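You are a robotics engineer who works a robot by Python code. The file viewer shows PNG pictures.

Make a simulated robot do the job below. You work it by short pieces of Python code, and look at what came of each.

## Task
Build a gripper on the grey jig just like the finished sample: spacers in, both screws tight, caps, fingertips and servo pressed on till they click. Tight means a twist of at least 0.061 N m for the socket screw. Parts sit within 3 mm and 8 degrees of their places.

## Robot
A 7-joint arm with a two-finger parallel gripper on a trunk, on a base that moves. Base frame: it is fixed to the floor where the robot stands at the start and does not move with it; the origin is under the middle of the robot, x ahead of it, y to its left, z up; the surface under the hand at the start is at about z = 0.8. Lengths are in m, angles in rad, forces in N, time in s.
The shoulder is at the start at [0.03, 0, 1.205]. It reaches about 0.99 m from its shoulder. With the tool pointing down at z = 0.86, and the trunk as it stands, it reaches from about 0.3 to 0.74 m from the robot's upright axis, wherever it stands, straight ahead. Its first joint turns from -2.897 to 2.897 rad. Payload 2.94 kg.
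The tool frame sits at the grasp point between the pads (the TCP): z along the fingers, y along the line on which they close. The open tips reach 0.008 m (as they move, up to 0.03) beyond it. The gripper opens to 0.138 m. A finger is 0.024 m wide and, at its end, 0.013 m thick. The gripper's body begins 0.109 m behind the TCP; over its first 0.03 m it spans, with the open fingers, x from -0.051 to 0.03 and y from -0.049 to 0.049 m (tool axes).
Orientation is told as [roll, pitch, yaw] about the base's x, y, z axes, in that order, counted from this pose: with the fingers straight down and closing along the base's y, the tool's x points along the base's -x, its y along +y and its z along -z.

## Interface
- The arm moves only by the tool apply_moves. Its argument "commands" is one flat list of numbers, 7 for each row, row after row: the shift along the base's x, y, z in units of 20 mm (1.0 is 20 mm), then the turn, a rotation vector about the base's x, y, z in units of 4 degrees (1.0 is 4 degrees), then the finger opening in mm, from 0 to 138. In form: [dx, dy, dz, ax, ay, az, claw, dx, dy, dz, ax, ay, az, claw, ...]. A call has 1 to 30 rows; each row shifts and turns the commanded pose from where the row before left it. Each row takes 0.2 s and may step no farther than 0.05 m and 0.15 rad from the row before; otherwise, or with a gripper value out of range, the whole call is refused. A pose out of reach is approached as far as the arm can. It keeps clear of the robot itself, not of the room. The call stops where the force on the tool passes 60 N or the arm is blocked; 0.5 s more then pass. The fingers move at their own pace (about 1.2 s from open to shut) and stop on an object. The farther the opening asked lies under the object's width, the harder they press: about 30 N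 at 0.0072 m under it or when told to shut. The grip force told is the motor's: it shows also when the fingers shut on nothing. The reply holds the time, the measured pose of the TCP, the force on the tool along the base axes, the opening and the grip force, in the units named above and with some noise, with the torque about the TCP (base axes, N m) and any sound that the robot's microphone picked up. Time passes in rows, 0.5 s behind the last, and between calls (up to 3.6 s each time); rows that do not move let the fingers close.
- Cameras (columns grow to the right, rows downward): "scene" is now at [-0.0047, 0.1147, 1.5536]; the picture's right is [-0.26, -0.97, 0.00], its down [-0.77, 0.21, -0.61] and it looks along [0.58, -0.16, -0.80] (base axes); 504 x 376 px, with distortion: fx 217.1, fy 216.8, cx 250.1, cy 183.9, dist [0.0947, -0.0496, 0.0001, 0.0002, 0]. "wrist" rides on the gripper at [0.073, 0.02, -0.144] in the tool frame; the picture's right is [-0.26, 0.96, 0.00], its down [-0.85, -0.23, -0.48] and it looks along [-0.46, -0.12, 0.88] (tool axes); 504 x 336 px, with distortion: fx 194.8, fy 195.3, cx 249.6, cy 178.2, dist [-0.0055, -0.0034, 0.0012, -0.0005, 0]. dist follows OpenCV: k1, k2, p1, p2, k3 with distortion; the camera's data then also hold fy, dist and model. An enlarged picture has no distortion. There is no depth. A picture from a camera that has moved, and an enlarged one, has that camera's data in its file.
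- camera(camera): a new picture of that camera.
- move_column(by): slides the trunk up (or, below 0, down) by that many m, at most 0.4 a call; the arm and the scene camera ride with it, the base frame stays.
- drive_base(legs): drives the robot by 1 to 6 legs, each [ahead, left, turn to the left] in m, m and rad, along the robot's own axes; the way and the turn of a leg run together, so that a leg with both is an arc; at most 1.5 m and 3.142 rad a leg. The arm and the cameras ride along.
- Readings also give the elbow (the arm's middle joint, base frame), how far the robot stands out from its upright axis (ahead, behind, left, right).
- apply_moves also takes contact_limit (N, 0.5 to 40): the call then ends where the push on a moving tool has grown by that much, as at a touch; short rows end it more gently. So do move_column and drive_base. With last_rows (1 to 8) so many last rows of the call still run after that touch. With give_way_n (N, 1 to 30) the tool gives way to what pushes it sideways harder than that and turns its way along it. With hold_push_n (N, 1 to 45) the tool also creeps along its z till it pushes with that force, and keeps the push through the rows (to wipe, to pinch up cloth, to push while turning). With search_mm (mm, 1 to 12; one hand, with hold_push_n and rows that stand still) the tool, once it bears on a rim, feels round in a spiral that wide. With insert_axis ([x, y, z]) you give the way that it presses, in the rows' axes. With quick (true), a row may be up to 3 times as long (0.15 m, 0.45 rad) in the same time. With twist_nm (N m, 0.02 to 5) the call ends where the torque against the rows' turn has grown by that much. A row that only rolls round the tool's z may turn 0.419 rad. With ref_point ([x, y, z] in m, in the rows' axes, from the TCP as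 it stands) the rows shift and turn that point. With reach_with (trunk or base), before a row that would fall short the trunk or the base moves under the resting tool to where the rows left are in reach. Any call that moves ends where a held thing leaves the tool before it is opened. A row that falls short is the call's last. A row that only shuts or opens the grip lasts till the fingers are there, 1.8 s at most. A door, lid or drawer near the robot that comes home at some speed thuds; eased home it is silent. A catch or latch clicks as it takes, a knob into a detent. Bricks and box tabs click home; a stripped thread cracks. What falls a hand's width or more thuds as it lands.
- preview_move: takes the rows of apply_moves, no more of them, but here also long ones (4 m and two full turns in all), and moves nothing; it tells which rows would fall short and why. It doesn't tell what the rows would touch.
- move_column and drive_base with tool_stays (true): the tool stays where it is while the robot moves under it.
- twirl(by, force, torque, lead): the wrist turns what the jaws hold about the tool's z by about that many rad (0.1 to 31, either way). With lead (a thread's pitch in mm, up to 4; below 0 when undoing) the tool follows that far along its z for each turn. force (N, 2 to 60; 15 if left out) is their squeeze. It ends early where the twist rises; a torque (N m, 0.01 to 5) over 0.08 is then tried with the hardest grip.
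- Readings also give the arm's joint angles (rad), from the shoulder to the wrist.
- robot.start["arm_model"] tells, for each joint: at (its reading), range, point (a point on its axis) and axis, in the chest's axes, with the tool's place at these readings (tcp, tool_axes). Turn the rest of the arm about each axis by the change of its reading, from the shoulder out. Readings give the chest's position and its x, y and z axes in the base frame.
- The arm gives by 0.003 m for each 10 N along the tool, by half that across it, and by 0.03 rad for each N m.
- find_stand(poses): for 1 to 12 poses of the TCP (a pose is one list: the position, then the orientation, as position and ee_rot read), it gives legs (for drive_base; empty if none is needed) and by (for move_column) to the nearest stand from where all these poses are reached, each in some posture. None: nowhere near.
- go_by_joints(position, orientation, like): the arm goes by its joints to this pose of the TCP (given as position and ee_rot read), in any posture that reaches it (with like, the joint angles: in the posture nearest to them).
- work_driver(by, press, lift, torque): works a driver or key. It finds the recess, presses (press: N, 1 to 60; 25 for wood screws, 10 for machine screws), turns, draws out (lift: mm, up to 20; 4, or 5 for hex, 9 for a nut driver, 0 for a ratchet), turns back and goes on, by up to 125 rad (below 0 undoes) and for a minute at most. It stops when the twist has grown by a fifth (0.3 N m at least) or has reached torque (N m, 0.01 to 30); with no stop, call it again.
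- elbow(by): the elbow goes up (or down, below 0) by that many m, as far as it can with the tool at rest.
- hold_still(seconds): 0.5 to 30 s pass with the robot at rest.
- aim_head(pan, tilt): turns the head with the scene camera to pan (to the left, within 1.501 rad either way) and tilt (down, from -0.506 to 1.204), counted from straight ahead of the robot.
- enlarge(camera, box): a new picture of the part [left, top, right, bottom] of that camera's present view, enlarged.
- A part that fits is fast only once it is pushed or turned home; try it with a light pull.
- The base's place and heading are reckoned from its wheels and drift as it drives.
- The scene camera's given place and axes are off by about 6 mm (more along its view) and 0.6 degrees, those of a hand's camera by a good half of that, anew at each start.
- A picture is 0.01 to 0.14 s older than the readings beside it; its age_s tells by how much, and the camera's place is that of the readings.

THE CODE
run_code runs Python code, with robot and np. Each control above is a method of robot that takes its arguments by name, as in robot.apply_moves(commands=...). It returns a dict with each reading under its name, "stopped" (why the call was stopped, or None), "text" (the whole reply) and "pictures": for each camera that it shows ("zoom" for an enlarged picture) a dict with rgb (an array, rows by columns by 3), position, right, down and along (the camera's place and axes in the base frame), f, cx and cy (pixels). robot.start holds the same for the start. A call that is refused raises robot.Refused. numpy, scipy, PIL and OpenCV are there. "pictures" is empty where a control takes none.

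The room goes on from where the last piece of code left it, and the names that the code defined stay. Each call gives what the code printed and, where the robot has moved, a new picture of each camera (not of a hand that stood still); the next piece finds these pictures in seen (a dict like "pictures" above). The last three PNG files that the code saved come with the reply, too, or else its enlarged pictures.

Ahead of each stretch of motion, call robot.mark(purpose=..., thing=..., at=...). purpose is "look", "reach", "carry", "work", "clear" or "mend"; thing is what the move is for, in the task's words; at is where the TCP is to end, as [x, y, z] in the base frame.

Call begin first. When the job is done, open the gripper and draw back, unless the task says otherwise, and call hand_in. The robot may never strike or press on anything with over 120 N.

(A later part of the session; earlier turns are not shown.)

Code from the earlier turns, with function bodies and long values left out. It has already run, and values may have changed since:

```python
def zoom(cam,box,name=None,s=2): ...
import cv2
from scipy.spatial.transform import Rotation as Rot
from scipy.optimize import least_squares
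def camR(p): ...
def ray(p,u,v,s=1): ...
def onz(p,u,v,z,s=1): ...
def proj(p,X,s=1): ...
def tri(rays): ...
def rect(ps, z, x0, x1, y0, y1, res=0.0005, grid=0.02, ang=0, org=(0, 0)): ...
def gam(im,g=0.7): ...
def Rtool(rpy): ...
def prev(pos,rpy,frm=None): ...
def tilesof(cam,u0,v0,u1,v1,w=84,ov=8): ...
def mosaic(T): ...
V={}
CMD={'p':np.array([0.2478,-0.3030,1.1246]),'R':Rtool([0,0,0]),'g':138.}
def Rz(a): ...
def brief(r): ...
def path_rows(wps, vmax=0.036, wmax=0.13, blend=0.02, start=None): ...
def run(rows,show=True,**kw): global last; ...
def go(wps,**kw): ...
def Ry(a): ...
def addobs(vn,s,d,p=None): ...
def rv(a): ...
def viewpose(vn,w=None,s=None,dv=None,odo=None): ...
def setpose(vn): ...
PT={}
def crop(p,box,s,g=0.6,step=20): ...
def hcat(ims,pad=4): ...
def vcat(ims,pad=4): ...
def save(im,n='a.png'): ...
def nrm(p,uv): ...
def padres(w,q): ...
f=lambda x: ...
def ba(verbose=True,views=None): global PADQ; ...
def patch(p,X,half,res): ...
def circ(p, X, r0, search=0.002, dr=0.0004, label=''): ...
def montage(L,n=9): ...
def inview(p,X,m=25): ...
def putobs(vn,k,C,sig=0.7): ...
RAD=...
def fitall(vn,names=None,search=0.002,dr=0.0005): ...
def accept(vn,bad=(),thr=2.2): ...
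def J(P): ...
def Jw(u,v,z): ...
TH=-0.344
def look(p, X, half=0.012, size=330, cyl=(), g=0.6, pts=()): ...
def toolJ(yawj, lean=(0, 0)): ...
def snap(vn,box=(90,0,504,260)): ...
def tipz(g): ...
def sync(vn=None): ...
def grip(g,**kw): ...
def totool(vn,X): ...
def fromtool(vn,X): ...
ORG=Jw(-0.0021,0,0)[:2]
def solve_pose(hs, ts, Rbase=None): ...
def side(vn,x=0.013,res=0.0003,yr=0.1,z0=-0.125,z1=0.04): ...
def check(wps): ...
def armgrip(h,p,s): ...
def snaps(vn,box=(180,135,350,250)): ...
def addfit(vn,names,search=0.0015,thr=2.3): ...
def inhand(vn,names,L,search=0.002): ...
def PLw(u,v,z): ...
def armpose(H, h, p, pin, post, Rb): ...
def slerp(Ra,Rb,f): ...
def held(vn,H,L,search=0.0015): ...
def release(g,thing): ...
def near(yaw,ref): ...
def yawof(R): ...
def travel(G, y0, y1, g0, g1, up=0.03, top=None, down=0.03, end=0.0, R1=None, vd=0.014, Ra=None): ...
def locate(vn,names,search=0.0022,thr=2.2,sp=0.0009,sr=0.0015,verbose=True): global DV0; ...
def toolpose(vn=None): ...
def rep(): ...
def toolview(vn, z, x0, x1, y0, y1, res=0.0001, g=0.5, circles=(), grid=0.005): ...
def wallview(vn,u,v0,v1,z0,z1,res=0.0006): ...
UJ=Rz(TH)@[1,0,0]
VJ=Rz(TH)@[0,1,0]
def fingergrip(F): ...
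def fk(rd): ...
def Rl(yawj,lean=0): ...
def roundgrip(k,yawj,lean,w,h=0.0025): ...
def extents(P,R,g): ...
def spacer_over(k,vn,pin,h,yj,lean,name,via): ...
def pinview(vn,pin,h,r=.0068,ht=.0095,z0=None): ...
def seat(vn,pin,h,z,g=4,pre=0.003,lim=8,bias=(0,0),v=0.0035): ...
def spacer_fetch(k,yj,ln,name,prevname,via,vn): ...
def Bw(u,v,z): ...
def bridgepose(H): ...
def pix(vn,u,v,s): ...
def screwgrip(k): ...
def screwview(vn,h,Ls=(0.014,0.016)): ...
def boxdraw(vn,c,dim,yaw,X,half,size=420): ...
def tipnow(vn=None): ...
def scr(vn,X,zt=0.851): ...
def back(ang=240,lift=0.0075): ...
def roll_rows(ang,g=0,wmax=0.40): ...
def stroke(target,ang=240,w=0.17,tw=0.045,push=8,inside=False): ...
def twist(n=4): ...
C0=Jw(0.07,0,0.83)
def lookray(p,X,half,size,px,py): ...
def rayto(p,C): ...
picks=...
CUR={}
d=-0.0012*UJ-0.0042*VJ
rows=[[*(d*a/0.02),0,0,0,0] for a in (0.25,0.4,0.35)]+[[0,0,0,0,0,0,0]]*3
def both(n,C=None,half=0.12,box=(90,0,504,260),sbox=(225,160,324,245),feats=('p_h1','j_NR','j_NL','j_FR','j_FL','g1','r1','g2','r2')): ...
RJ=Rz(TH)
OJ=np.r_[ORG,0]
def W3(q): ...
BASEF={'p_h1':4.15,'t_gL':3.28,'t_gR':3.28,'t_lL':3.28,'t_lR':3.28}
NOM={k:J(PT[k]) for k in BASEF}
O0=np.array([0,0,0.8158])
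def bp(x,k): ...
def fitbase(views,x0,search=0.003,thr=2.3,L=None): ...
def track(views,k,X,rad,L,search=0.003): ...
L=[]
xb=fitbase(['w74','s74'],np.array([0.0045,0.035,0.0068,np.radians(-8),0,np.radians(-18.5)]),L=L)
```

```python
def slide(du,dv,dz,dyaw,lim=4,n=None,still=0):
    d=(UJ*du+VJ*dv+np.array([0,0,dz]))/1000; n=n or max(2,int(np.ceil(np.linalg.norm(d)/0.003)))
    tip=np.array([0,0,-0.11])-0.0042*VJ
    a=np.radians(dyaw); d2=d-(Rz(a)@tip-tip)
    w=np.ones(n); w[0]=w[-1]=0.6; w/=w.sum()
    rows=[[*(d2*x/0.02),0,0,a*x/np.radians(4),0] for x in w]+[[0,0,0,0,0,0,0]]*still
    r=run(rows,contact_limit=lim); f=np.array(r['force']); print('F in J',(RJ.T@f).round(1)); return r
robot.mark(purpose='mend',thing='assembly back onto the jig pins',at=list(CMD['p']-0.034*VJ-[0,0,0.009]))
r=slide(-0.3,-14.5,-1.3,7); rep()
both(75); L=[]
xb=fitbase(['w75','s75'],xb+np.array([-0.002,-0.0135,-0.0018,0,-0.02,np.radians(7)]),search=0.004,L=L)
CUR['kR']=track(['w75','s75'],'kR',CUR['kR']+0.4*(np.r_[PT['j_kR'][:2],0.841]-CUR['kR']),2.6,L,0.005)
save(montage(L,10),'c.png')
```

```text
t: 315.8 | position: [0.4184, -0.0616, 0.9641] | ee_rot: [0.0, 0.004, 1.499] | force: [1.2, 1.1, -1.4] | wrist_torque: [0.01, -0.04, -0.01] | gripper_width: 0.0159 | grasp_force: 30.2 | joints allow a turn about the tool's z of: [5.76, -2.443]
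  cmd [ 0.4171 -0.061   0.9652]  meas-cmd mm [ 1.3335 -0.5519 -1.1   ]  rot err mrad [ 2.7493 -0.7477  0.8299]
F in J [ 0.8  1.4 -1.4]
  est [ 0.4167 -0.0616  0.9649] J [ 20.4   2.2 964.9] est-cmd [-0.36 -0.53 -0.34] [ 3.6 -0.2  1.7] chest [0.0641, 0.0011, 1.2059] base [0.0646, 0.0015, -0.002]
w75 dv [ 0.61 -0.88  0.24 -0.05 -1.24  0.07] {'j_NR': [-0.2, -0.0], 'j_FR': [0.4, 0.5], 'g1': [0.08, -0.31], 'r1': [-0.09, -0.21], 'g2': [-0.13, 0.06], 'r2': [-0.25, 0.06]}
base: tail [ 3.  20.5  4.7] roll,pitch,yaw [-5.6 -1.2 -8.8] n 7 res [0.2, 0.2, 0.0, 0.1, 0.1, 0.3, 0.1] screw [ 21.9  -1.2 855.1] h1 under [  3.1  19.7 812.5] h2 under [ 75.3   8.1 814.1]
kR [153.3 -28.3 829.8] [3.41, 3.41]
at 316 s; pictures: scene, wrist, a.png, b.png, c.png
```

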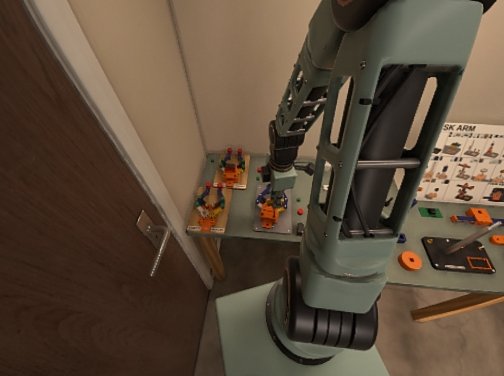

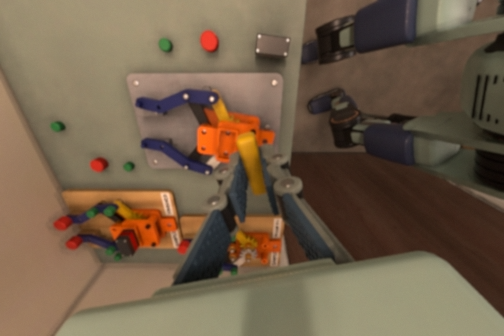

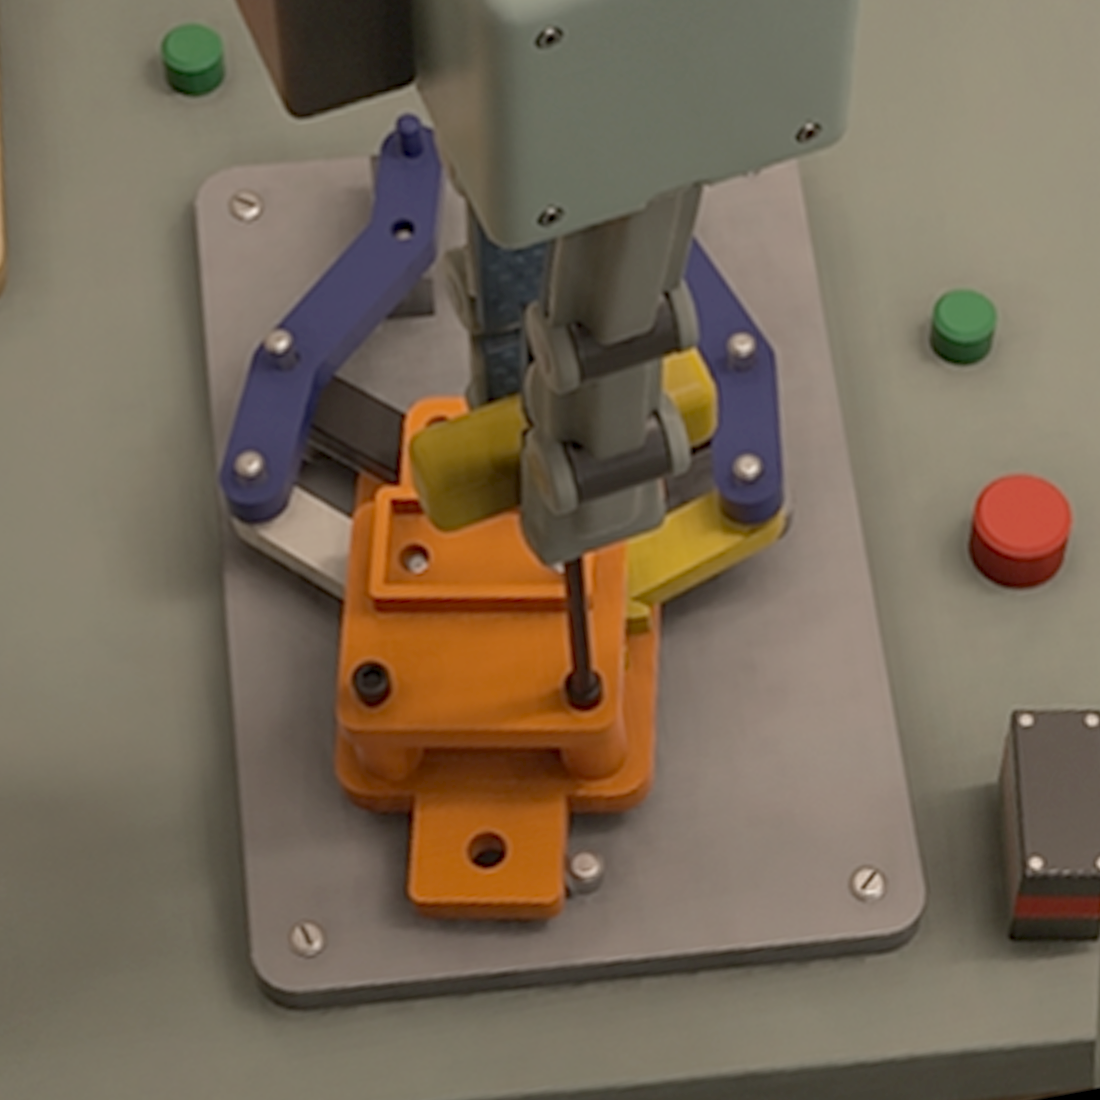

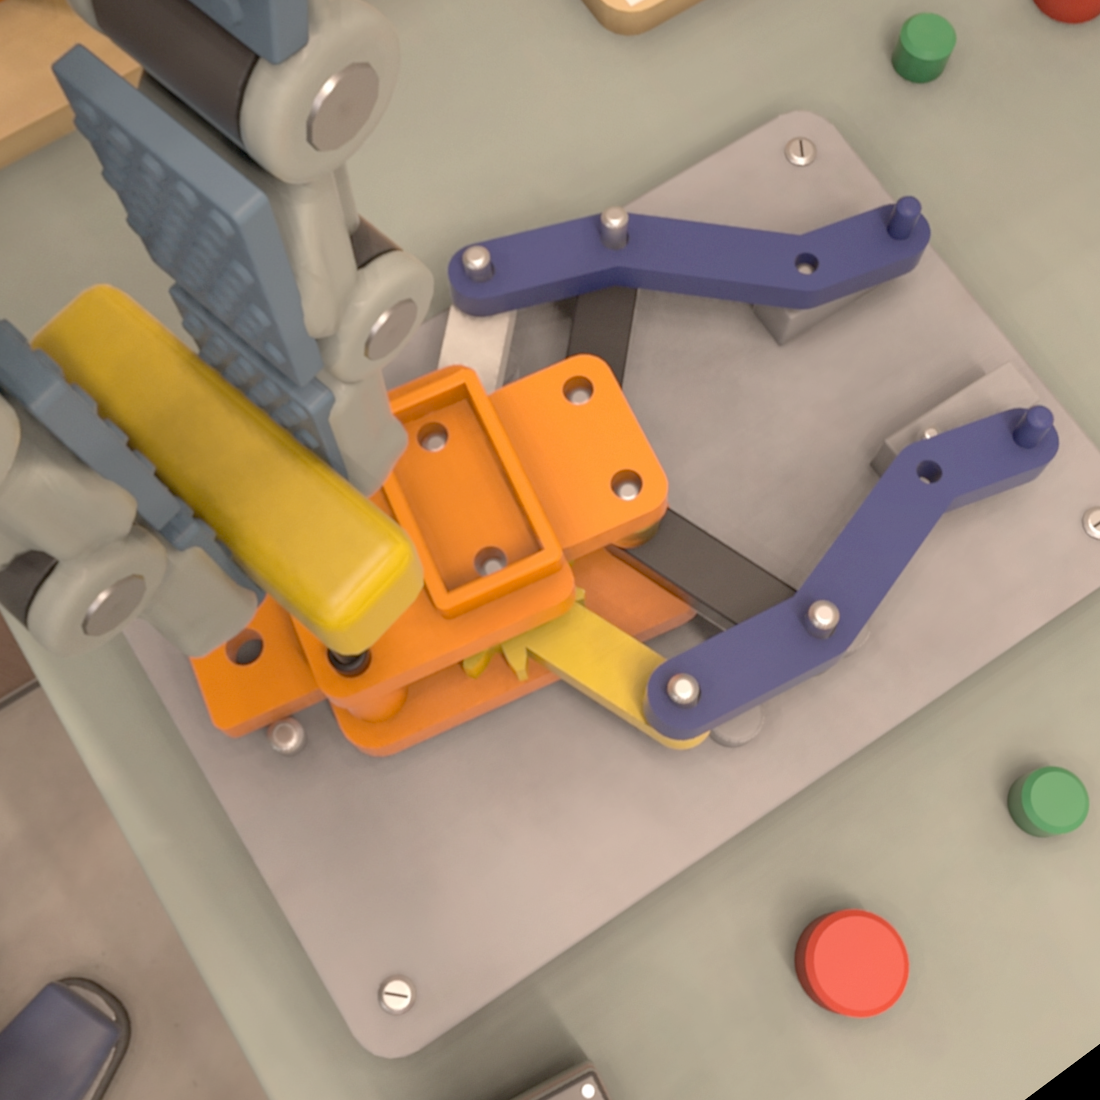

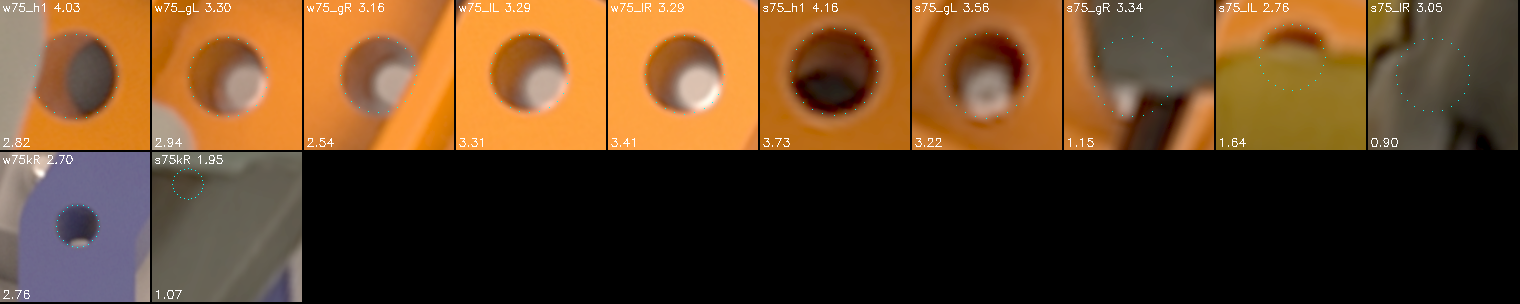

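```python
pk={'a_w':((248,464),(476,261)),'a_L':((278,341),(614,219)),'a_y':((747,466),(683,688)),'a_R':((741,344),(823,614)),'kL':((403,229),(807,263)),'pegL':((408,122),(907,207))}
for k,(a,b) in pk.items():
    X,e=tri([lookray(V['s75'],C0,0.12,1100,*a),lookray(V['w75'],C0,0.12,1100,*b)]); CUR[k]=X; print(k,(J(X)*1000).round(1),[float(x) for x in e])
def onray(ray,z): o,d=ray; return o+d*(z-o[2])/d[2]
L=[]
X0=onray(lookray(V['w75'],C0,0.12,1100,930,471),0.837)
C,r_,s,vis=circ(V['w75'],X0,0.0027,0.001,0.0003,'kR'); ray=rayto(V['w75'],C); print(r_)
for z in (0.834,0.836,0.838,0.840):
    X=onray(ray,z); print(z,(J(X)*1000).round(1),'to a_R %.1f'%(1000*np.linalg.norm((X-CUR['a_R'])[:2])),'to a_y %.1f'%(1000*np.linalg.norm((X-CUR['a_y'])[:2])))
print('nominal',np.linalg.norm(PT['FB_2']-PT['FB_3']),np.linalg.norm(PT['FB_1']-PT['FB_3']))
save(look(V['w75'],PT['j_kR']+[0,-0.004,0.003],0.02,700,g=0.6),'a.png')
save(hcat([look(V['w75'],Jw(0,0.006,0.8145),0.02,600,g=0.6),look(V['s75'],Jw(0,0.006,0.8145),0.02,600,g=0.6)],2),'b.png')
```

```text
a_w [ 91.7  63.4 840.8] [0.54, 0.54]
a_L [123.1  54.7 841.7] [0.31, 0.31]
a_y [ 73.  -43.2 851.5] [0.2, 0.2]
a_R [104.9 -46.1 851.4] [0.16, 0.16]
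kL [156.4  24.2 834.5] [0.09, 0.09]
pegL [179.9  20.6 843.1] [0.43, 0.43]
0.0027174415397767963
0.834 [148.8 -31.5 834. ] to a_R 46.3 to a_y 76.6
0.836 [147.8 -31.8 836. ] to a_R 45.3 to a_y 75.7
0.838 [146.9 -32.  838. ] to a_R 44.4 to a_y 74.8
0.84 [146.  -32.3 840. ] to a_R 43.4 to a_y 73.8
nominal 0.04443385069483557 0.07487987706541738
at 316 s; pictures: a.png, b.png
```

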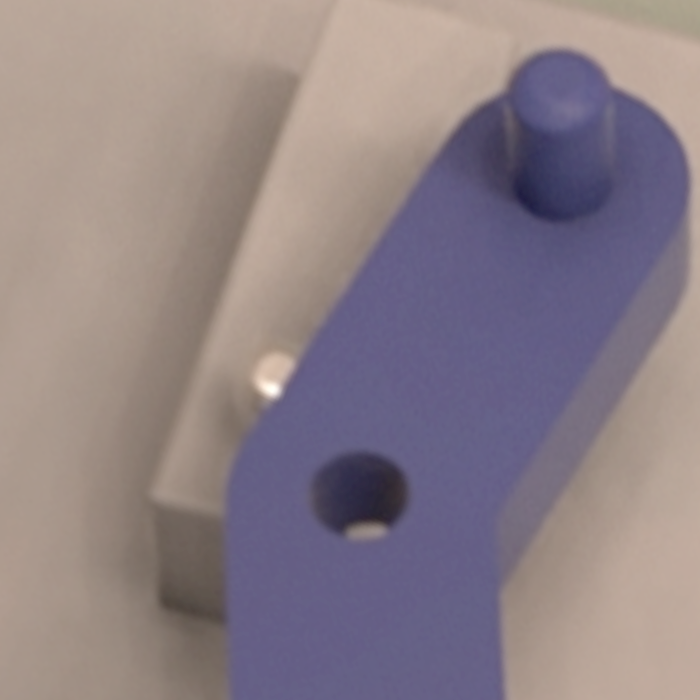

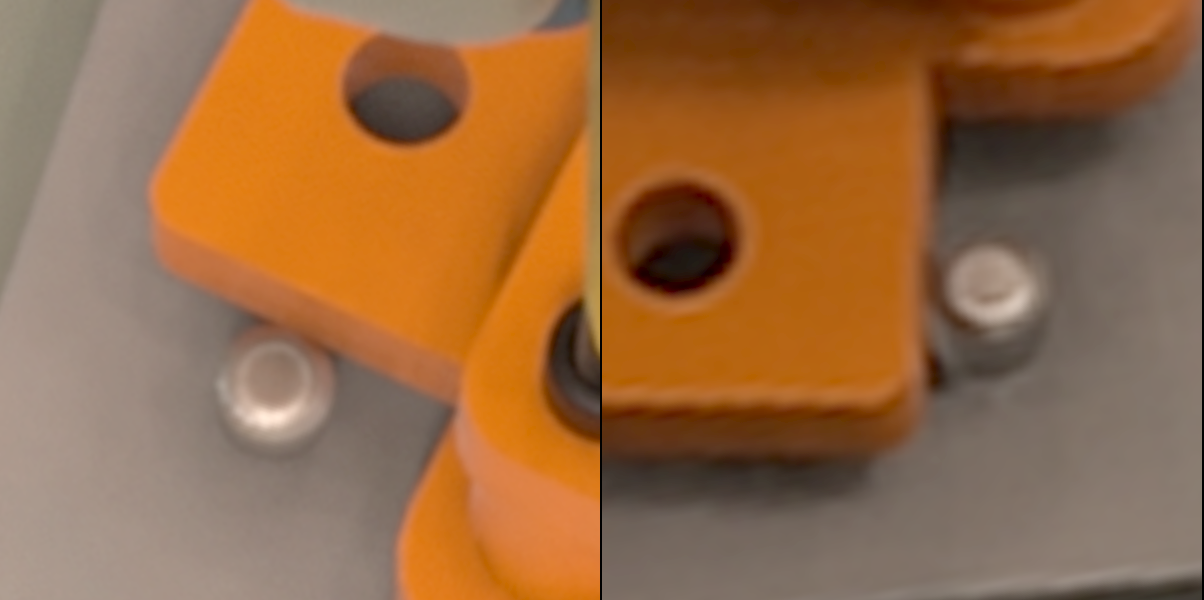

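```python
r=slide(-3.0,0.3,-1.0,2.5,n=3); rep()
both(76); L=[]
xb=fitbase(['w76','s76'],xb+np.array([-0.002,0,-0.001,0,-0.015,np.radians(0.6)]),search=0.003,L=L)
save(hcat([look(V['w76'],PT['j_kR']+[0,-0.004,0.003],0.02,500,g=0.6),look(V['w76'],PT['j_kL']+[0,0,0.003],0.02,500,g=0.6),look(V['s76'],PT['j_kL']+[0,0,0.003],0.02,500,g=0.6)],2),'c.png')
```

```text
t: 316.7 | position: [0.4142, -0.0603, 0.9627] | ee_rot: [-0.007, 0.007, 1.538] | force: [1.1, 0.5, -0.1] | wrist_torque: [0.04, -0.08, -0.01] | gripper_width: 0.0159 | grasp_force: 29.9 | joints allow a turn about the tool's z of: [5.76, -2.443]
  cmd [ 0.4142 -0.0597  0.9642]  meas-cmd mm [ 0.0303 -0.6041 -1.5   ]  rot err mrad [-0.437  -7.5373 -3.7542]
F in J [ 0.9  0.8 -0.1]
  est [ 0.4136 -0.0609  0.9637] J [ 17.3   1.8 963.7] est-cmd [-0.52 -1.2  -0.48] [-0.6 -6.2 -3.5] chest [0.064, 0.0007, 1.206] base [0.0645, 0.0015, -0.002]
w76 dv [ 0.66  0.04  0.69 -0.14 -0.15 -0.54] {'p_h1': [0.21, 0.32], 'j_NR': [-0.61, -0.25], 'j_FR': [-0.38, -0.01], 'j_FL': [-0.15, -0.32], 'g1': [0.09, -0.13], 'r1': [-0.25, -0.16], 'g2': [0.16, -0.03]}
base: tail [ 1.2 20.7  3.3] roll,pitch,yaw [-5.1 -3.2 -9.4] n 8 res [0.2, 0.1, 0.1, 0.1, 0.2, 0.1, 0.3, 0.3] screw [ 18.6  -1.3 854.3] h1 under [  1.5  19.9 811.1] h2 under [ 73.6   7.5 815.2]
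at 317 s; pictures: scene, wrist, a.png, b.png, c.png
```

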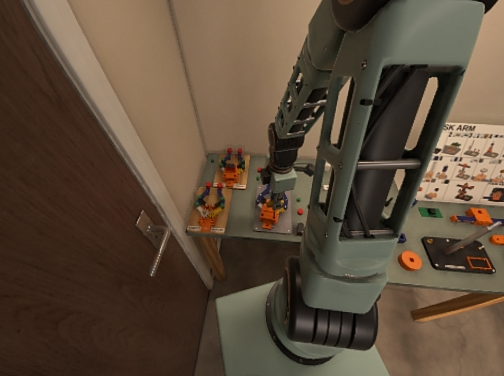

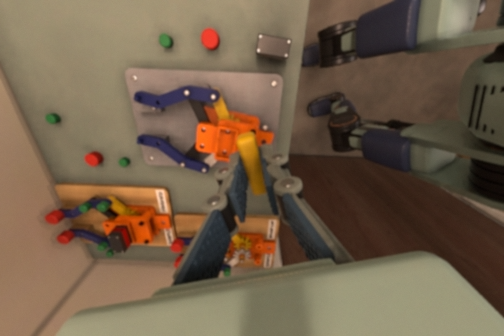

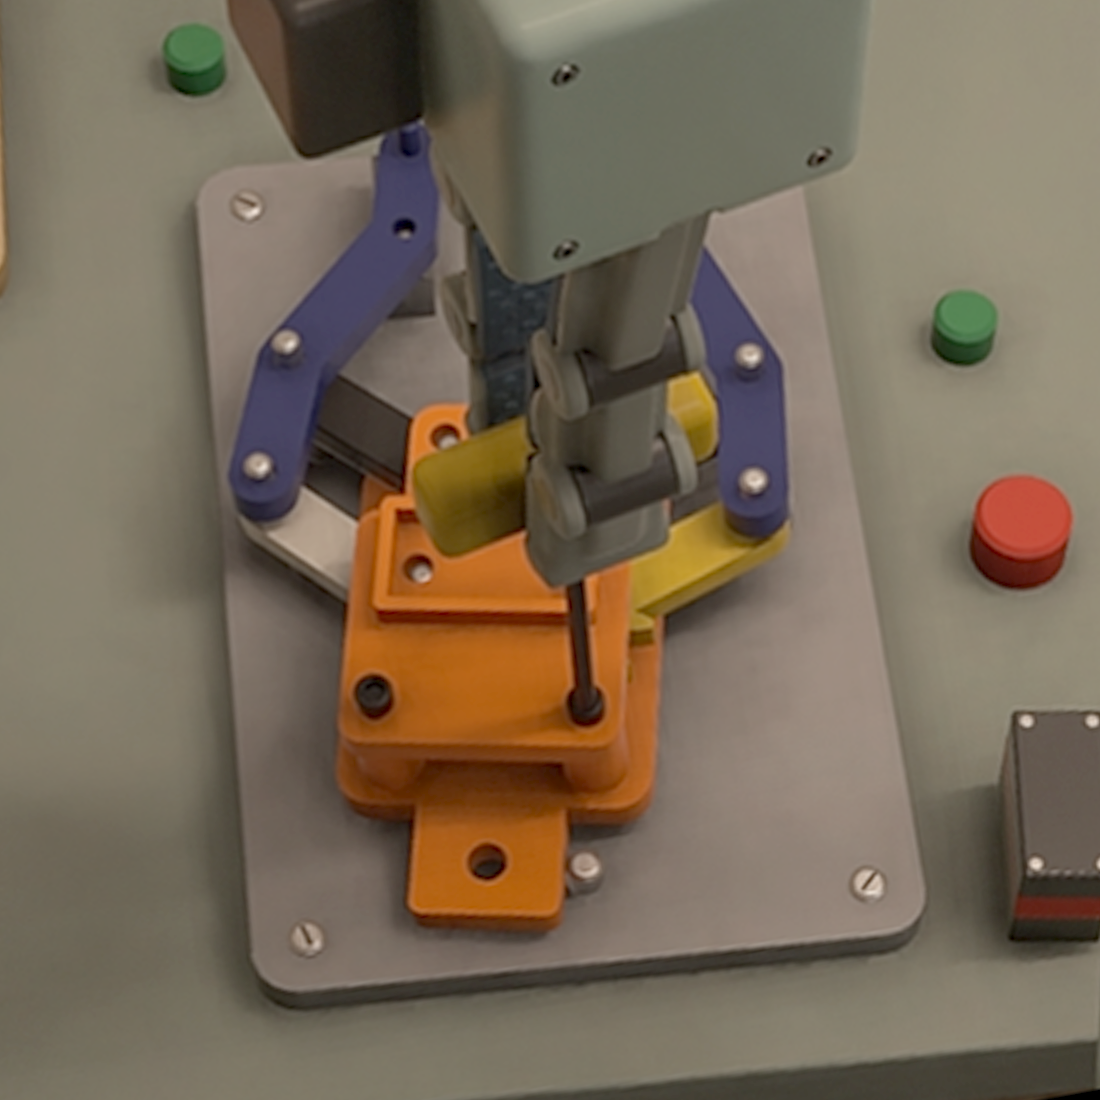

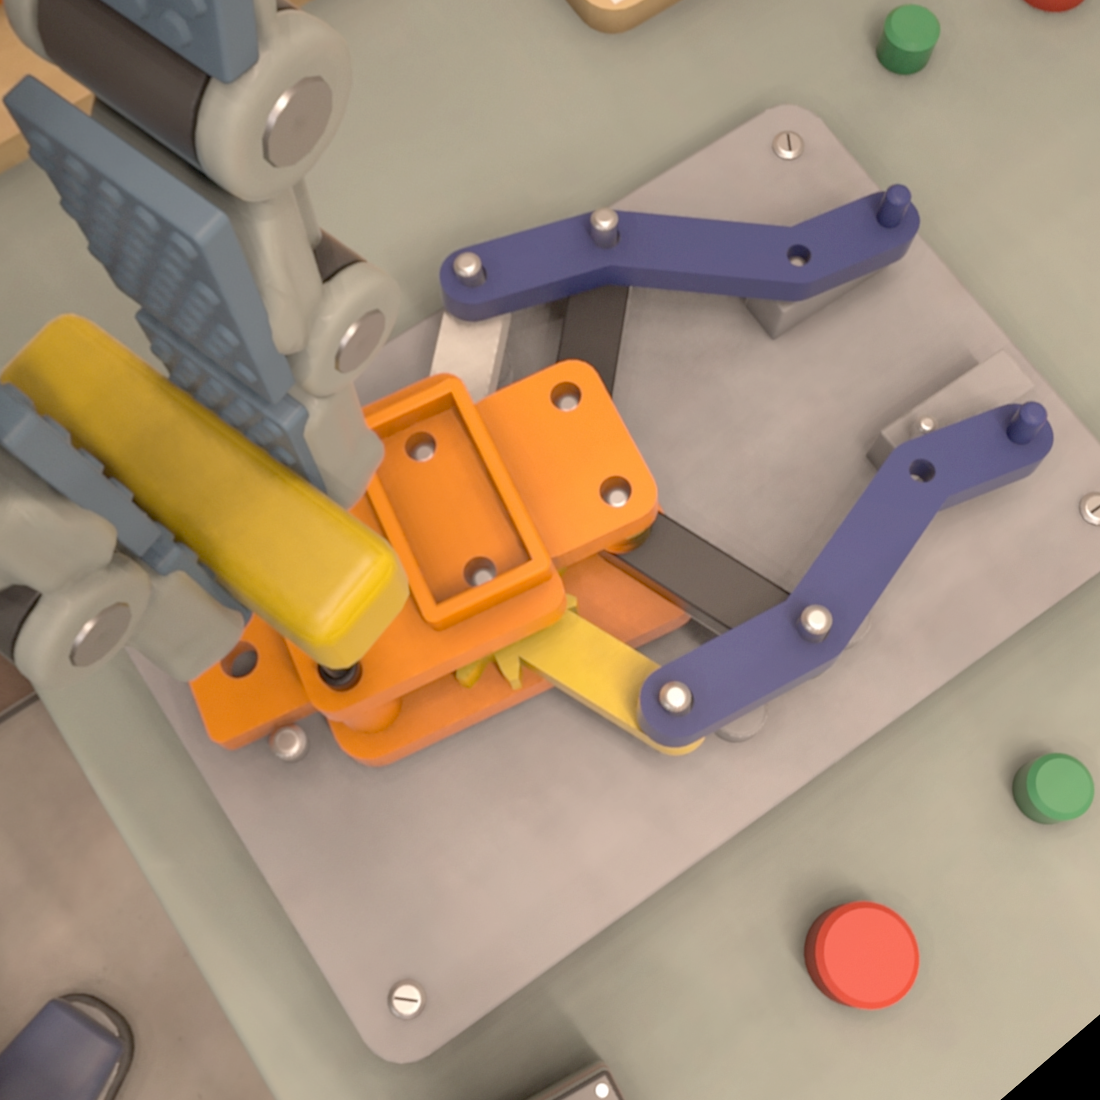

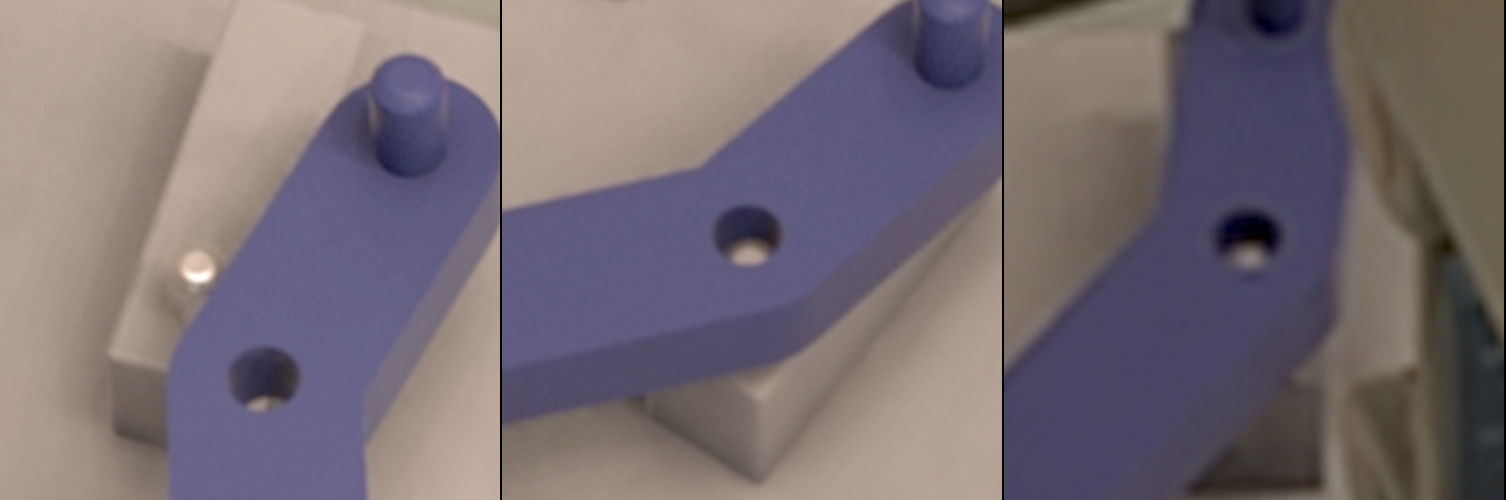

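```python
r=slide(-4.0,0.0,0.5,1.0,n=3); rep()
both(77); L=[]
xb=fitbase(['w77','s77'],xb+np.array([-0.004,0,0,0,0,np.radians(0.8)]),search=0.003,L=L)
save(hcat([look(V['w77'],PT['j_kR']+[0,-0.004,0.003],0.02,500,g=0.6),look(V['w77'],PT['j_kL']+[0,0,0.003],0.02,500,g=0.6),look(V['s77'],PT['j_kL']+[0,0,0.003],0.02,500,g=0.6)],2),'c.png')
```

```text
t: 317.8 | position: [0.413, -0.0586, 0.9637] | ee_rot: [-0.003, 0.004, 1.556] | force: [1.5, 0.5, 0.2] | wrist_torque: [0.04, -0.14, -0.02] | gripper_width: 0.0159 | grasp_force: 29.8 | joints allow a turn about the tool's z of: [5.76, -2.269]
  cmd [ 0.4103 -0.0583  0.9647]  meas-cmd mm [ 2.6652 -0.2773 -1.    ]  rot err mrad [ 2.7491 -3.5839 -3.2404]
F in J [1.2 1.  0.2]
  est [ 0.4115 -0.0592  0.9645] J [ 14.7   2.6 964.5] est-cmd [ 1.14 -0.91 -0.17] [ 1.2 -2.6 -3.9] chest [0.0642, 0.001, 1.206] base [0.0646, 0.0015, -0.002]
w77 dv [-0.06  0.44  0.68 -0.22  0.58 -0.62] {'p_h1': [0.36, 0.51], 'j_NR': [-0.69, -0.45], 'j_FR': [-0.36, -0.02], 'j_FL': [-0.16, -0.46], 'g1': [0.04, -0.07], 'r1': [-0.43, -0.16], 'g2': [0.22, -0.15]}
base: tail [-2.5 21.5  2.9] roll,pitch,yaw [-4.9 -3.6 -9.6] n 7 res [0.1, 0.2, 0.0, 0.2, 0.1, 0.3, 0.1] screw [ 14.6  -0.6 854. ] h1 under [ -2.1  20.7 810.8] h2 under [ 69.9   8.1 815.3]
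at 318 s; pictures: scene, wrist, a.png, b.png, c.png
```

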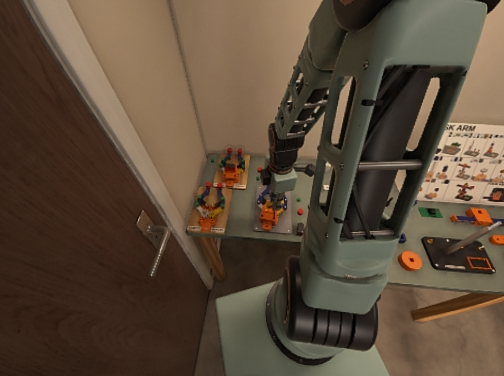

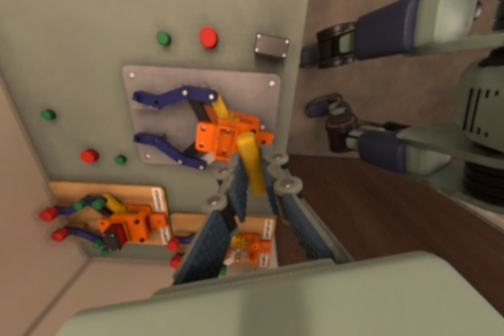

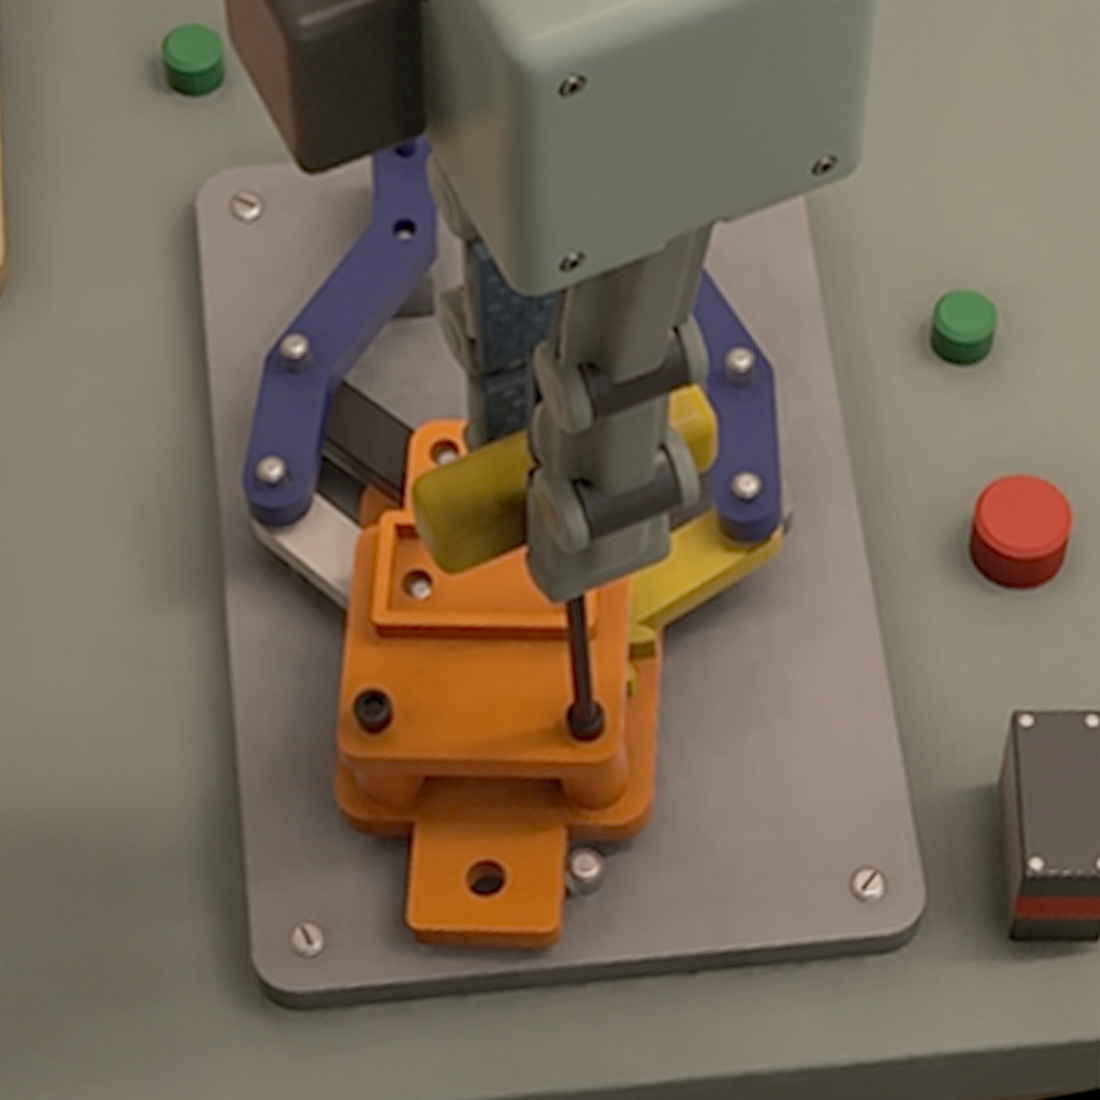

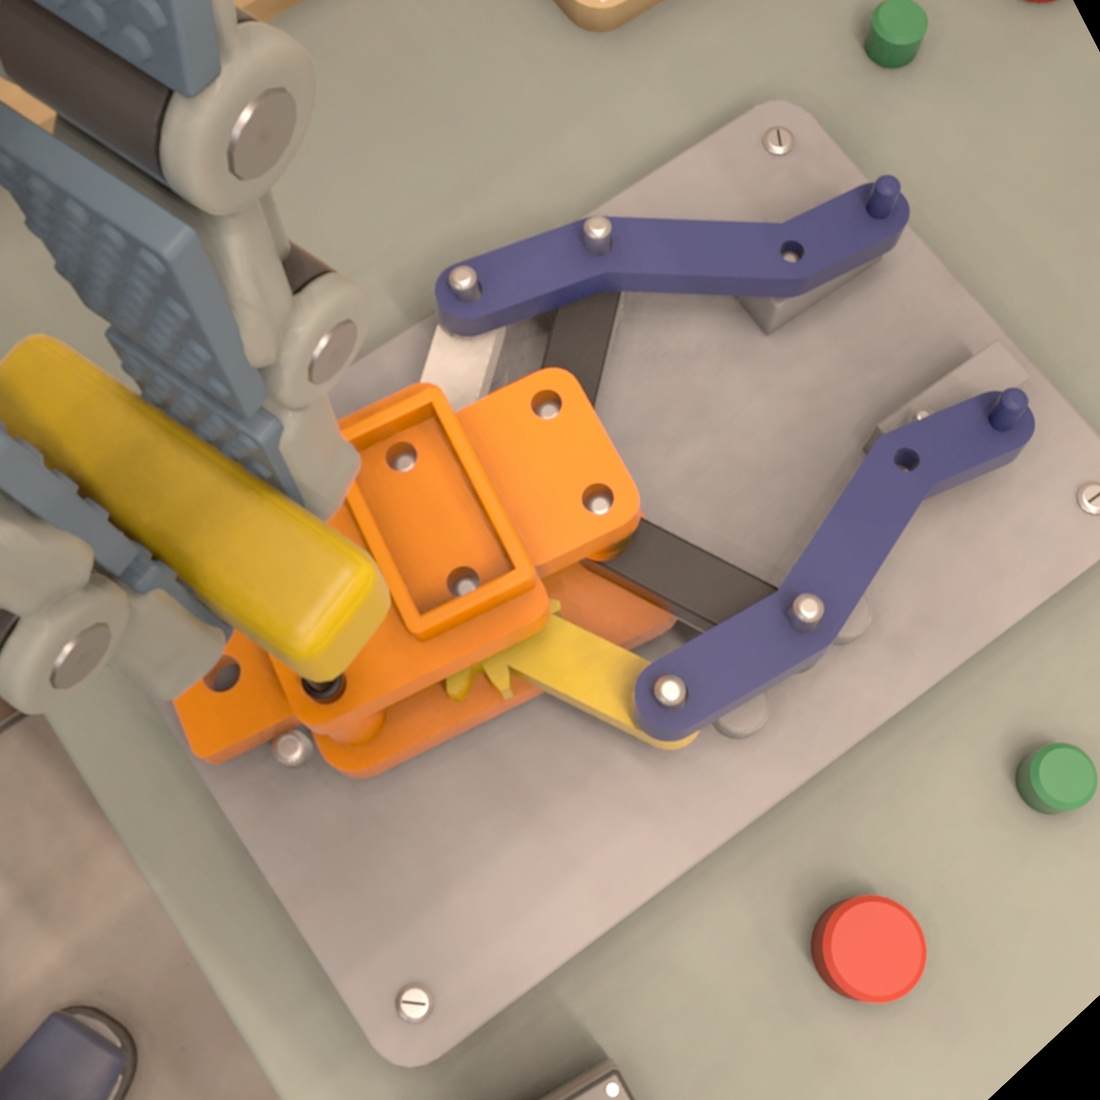

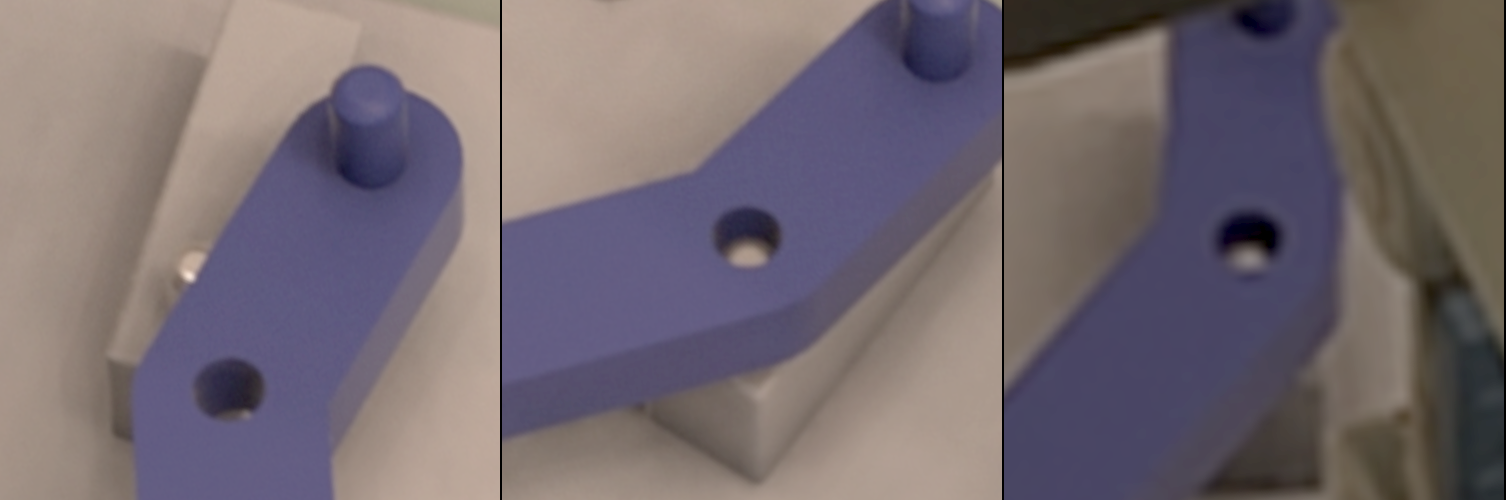

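```python
def rfinger(n,pk,kpx):
    w,s='w%d'%n,'s%d'%n
    for k,(a,b) in pk.items():
        X,e=tri([lookray(V[s],C0,0.12,1100,*a),lookray(V[w],C0,0.12,1100,*b)]); CUR[k]=X; print(k,(J(X)*1000).round(1),[float(x) for x in e])
    X0=onray(lookray(V[w],C0,0.12,1100,*kpx),0.837)
    C,r_,s_,vis=circ(V[w],X0,0.0027,0.001,0.0003,'kR'); ray=rayto(V[w],C)
    for z in (0.834,0.836,0.838,0.840,0.842):
        X=onray(ray,z); print(z,(J(X)*1000).round(1),'to a_R %.1f'%(1000*np.linalg.norm((X-CUR['a_R'])[:2])),'to a_y %.1f'%(1000*np.linalg.norm((X-CUR['a_y'])[:2])))
rfinger(76,{'a_w':((257,464),(467,265)),'a_L':((285,342),(604,219)),'a_y':((753,479),(675,696)),'a_R':((748,354),(816,619)),'kL':((404,227),(798,256))},(922,469))
rfinger(77,{'a_w':((270,468),(462,277)),'a_L':((294,346),(597,229)),'a_y':((746,484),(670,690)),'a_R':((739,359),(808,607)),'kL':((404,228),(792,251))},(906,459))
```

```text
a_w [ 90.3  61.7 843.1] [0.13, 0.13]
a_L [121.8  53.4 843.5] [0.07, 0.07]
a_y [ 69.4 -43.8 852. ] [0.06, 0.06]
a_R [101.5 -47.2 852.2] [0.19, 0.19]
kL [155.9  24.1 835.8] [0.13, 0.13]
0.834 [146.7 -32.4 834. ] to a_R 47.6 to a_y 78.1
0.836 [145.8 -32.7 836. ] to a_R 46.6 to a_y 77.2
0.838 [144.9 -33.  838. ] to a_R 45.7 to a_y 76.3
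0.84 [144.  -33.3 840. ] to a_R 44.7 to a_y 75.3
0.842 [143.1 -33.5 842. ] to a_R 43.8 to a_y 74.4
a_w [ 88.7  59.  843.9] [0.01, 0.01]
a_L [120.3  51.4 843.6] [0.14, 0.14]
a_y [ 68.5 -42.3 851.6] [0.1, 0.1]
a_R [100.9 -45.1 851.5] [0.05, 0.05]
kL [156.   24.1 835.5] [0.05, 0.05]
0.834 [145. -30. 834.] to a_R 46.6 to a_y 77.5
0.836 [144.1 -30.3 836. ] to a_R 45.6 to a_y 76.5
0.838 [143.2 -30.6 838. ] to a_R 44.7 to a_y 75.6
0.84 [142.3 -30.8 840. ] to a_R 43.7 to a_y 74.6
0.842 [141.4 -31.1 842. ] to a_R 42.8 to a_y 73.7
at 318 s; pictures: none, as the robot has not moved
```

```python
robot.mark(purpose='mend',thing='hex key out of the right screw',at=list(CMD['p']+[0,0,0.005]))
d=(UJ*1.0+VJ*0.7)/1000
rows=[[*(d/0.02),0,0,-2/4,0],[0,0,0.0012/0.02,0,0,0,0],[0,0,0.002/0.02,0,0,0,0],[0,0,0.0018/0.02,0,0,0,0]]
r=run(rows); rep()
both(78); L=[]
xb=fitbase(['w78','s78'],xb,search=0.004,L=L)
X=bp(xb,'scR'); save(look(V['s78'],X+[0,0,0.004],0.02,600,g=0.5,pts=[tipnow('w78')]),'c.png'); print(J(tipnow('w78'))*1000)
```

```text
t: 318.9 | position: [0.4115, -0.0589, 0.9691] | ee_rot: [-0.002, 0.006, 1.529] | force: [0.6, -0.4, -0.3] | wrist_torque: [0.03, 0.04, 0.03] | gripper_width: 0.0159 | grasp_force: 30.1 | joints allow a turn about the tool's z of: [5.76, -2.443]
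  cmd [ 0.4115 -0.058   0.9697]  meas-cmd mm [-0.0123 -0.899  -0.6   ]  rot err mrad [ 0.6829 -2.58    4.6633]
  est [ 0.411  -0.0586  0.9687] J [ 14.1   3.  968.7] est-cmd [-0.46 -0.63 -1.01] [ 1.9 -1.2  4.9] chest [0.064, 0.001, 1.206] base [0.0646, 0.0015, -0.002]
w78 dv [ 0.44  0.24  1.37 -0.58 -0.16 -0.6 ] {'p_h1': [0.44, 0.46], 'j_NR': [-0.74, -0.43], 'j_FR': [-0.46, -0.05], 'j_FL': [-0.16, -0.35], 'g1': [-0.02, -0.09], 'r1': [-0.45, -0.15], 'g2': [0.1, -0.13]}
base: tail [-3.2 21.8  4. ] roll,pitch,yaw [-6.  -2.3 -9.4] n 7 res [0.1, 0.1, 0.1, 0.2, 0.1, 0.1, 0.3] screw [ 14.8   0.2 854.9] h1 under [ -3.   20.9 811.8] h2 under [ 69.    8.5 814.8]
[ 14.3988   3.3219 860.0612]
at 319 s; pictures: scene, wrist, a.png, b.png, c.png
```

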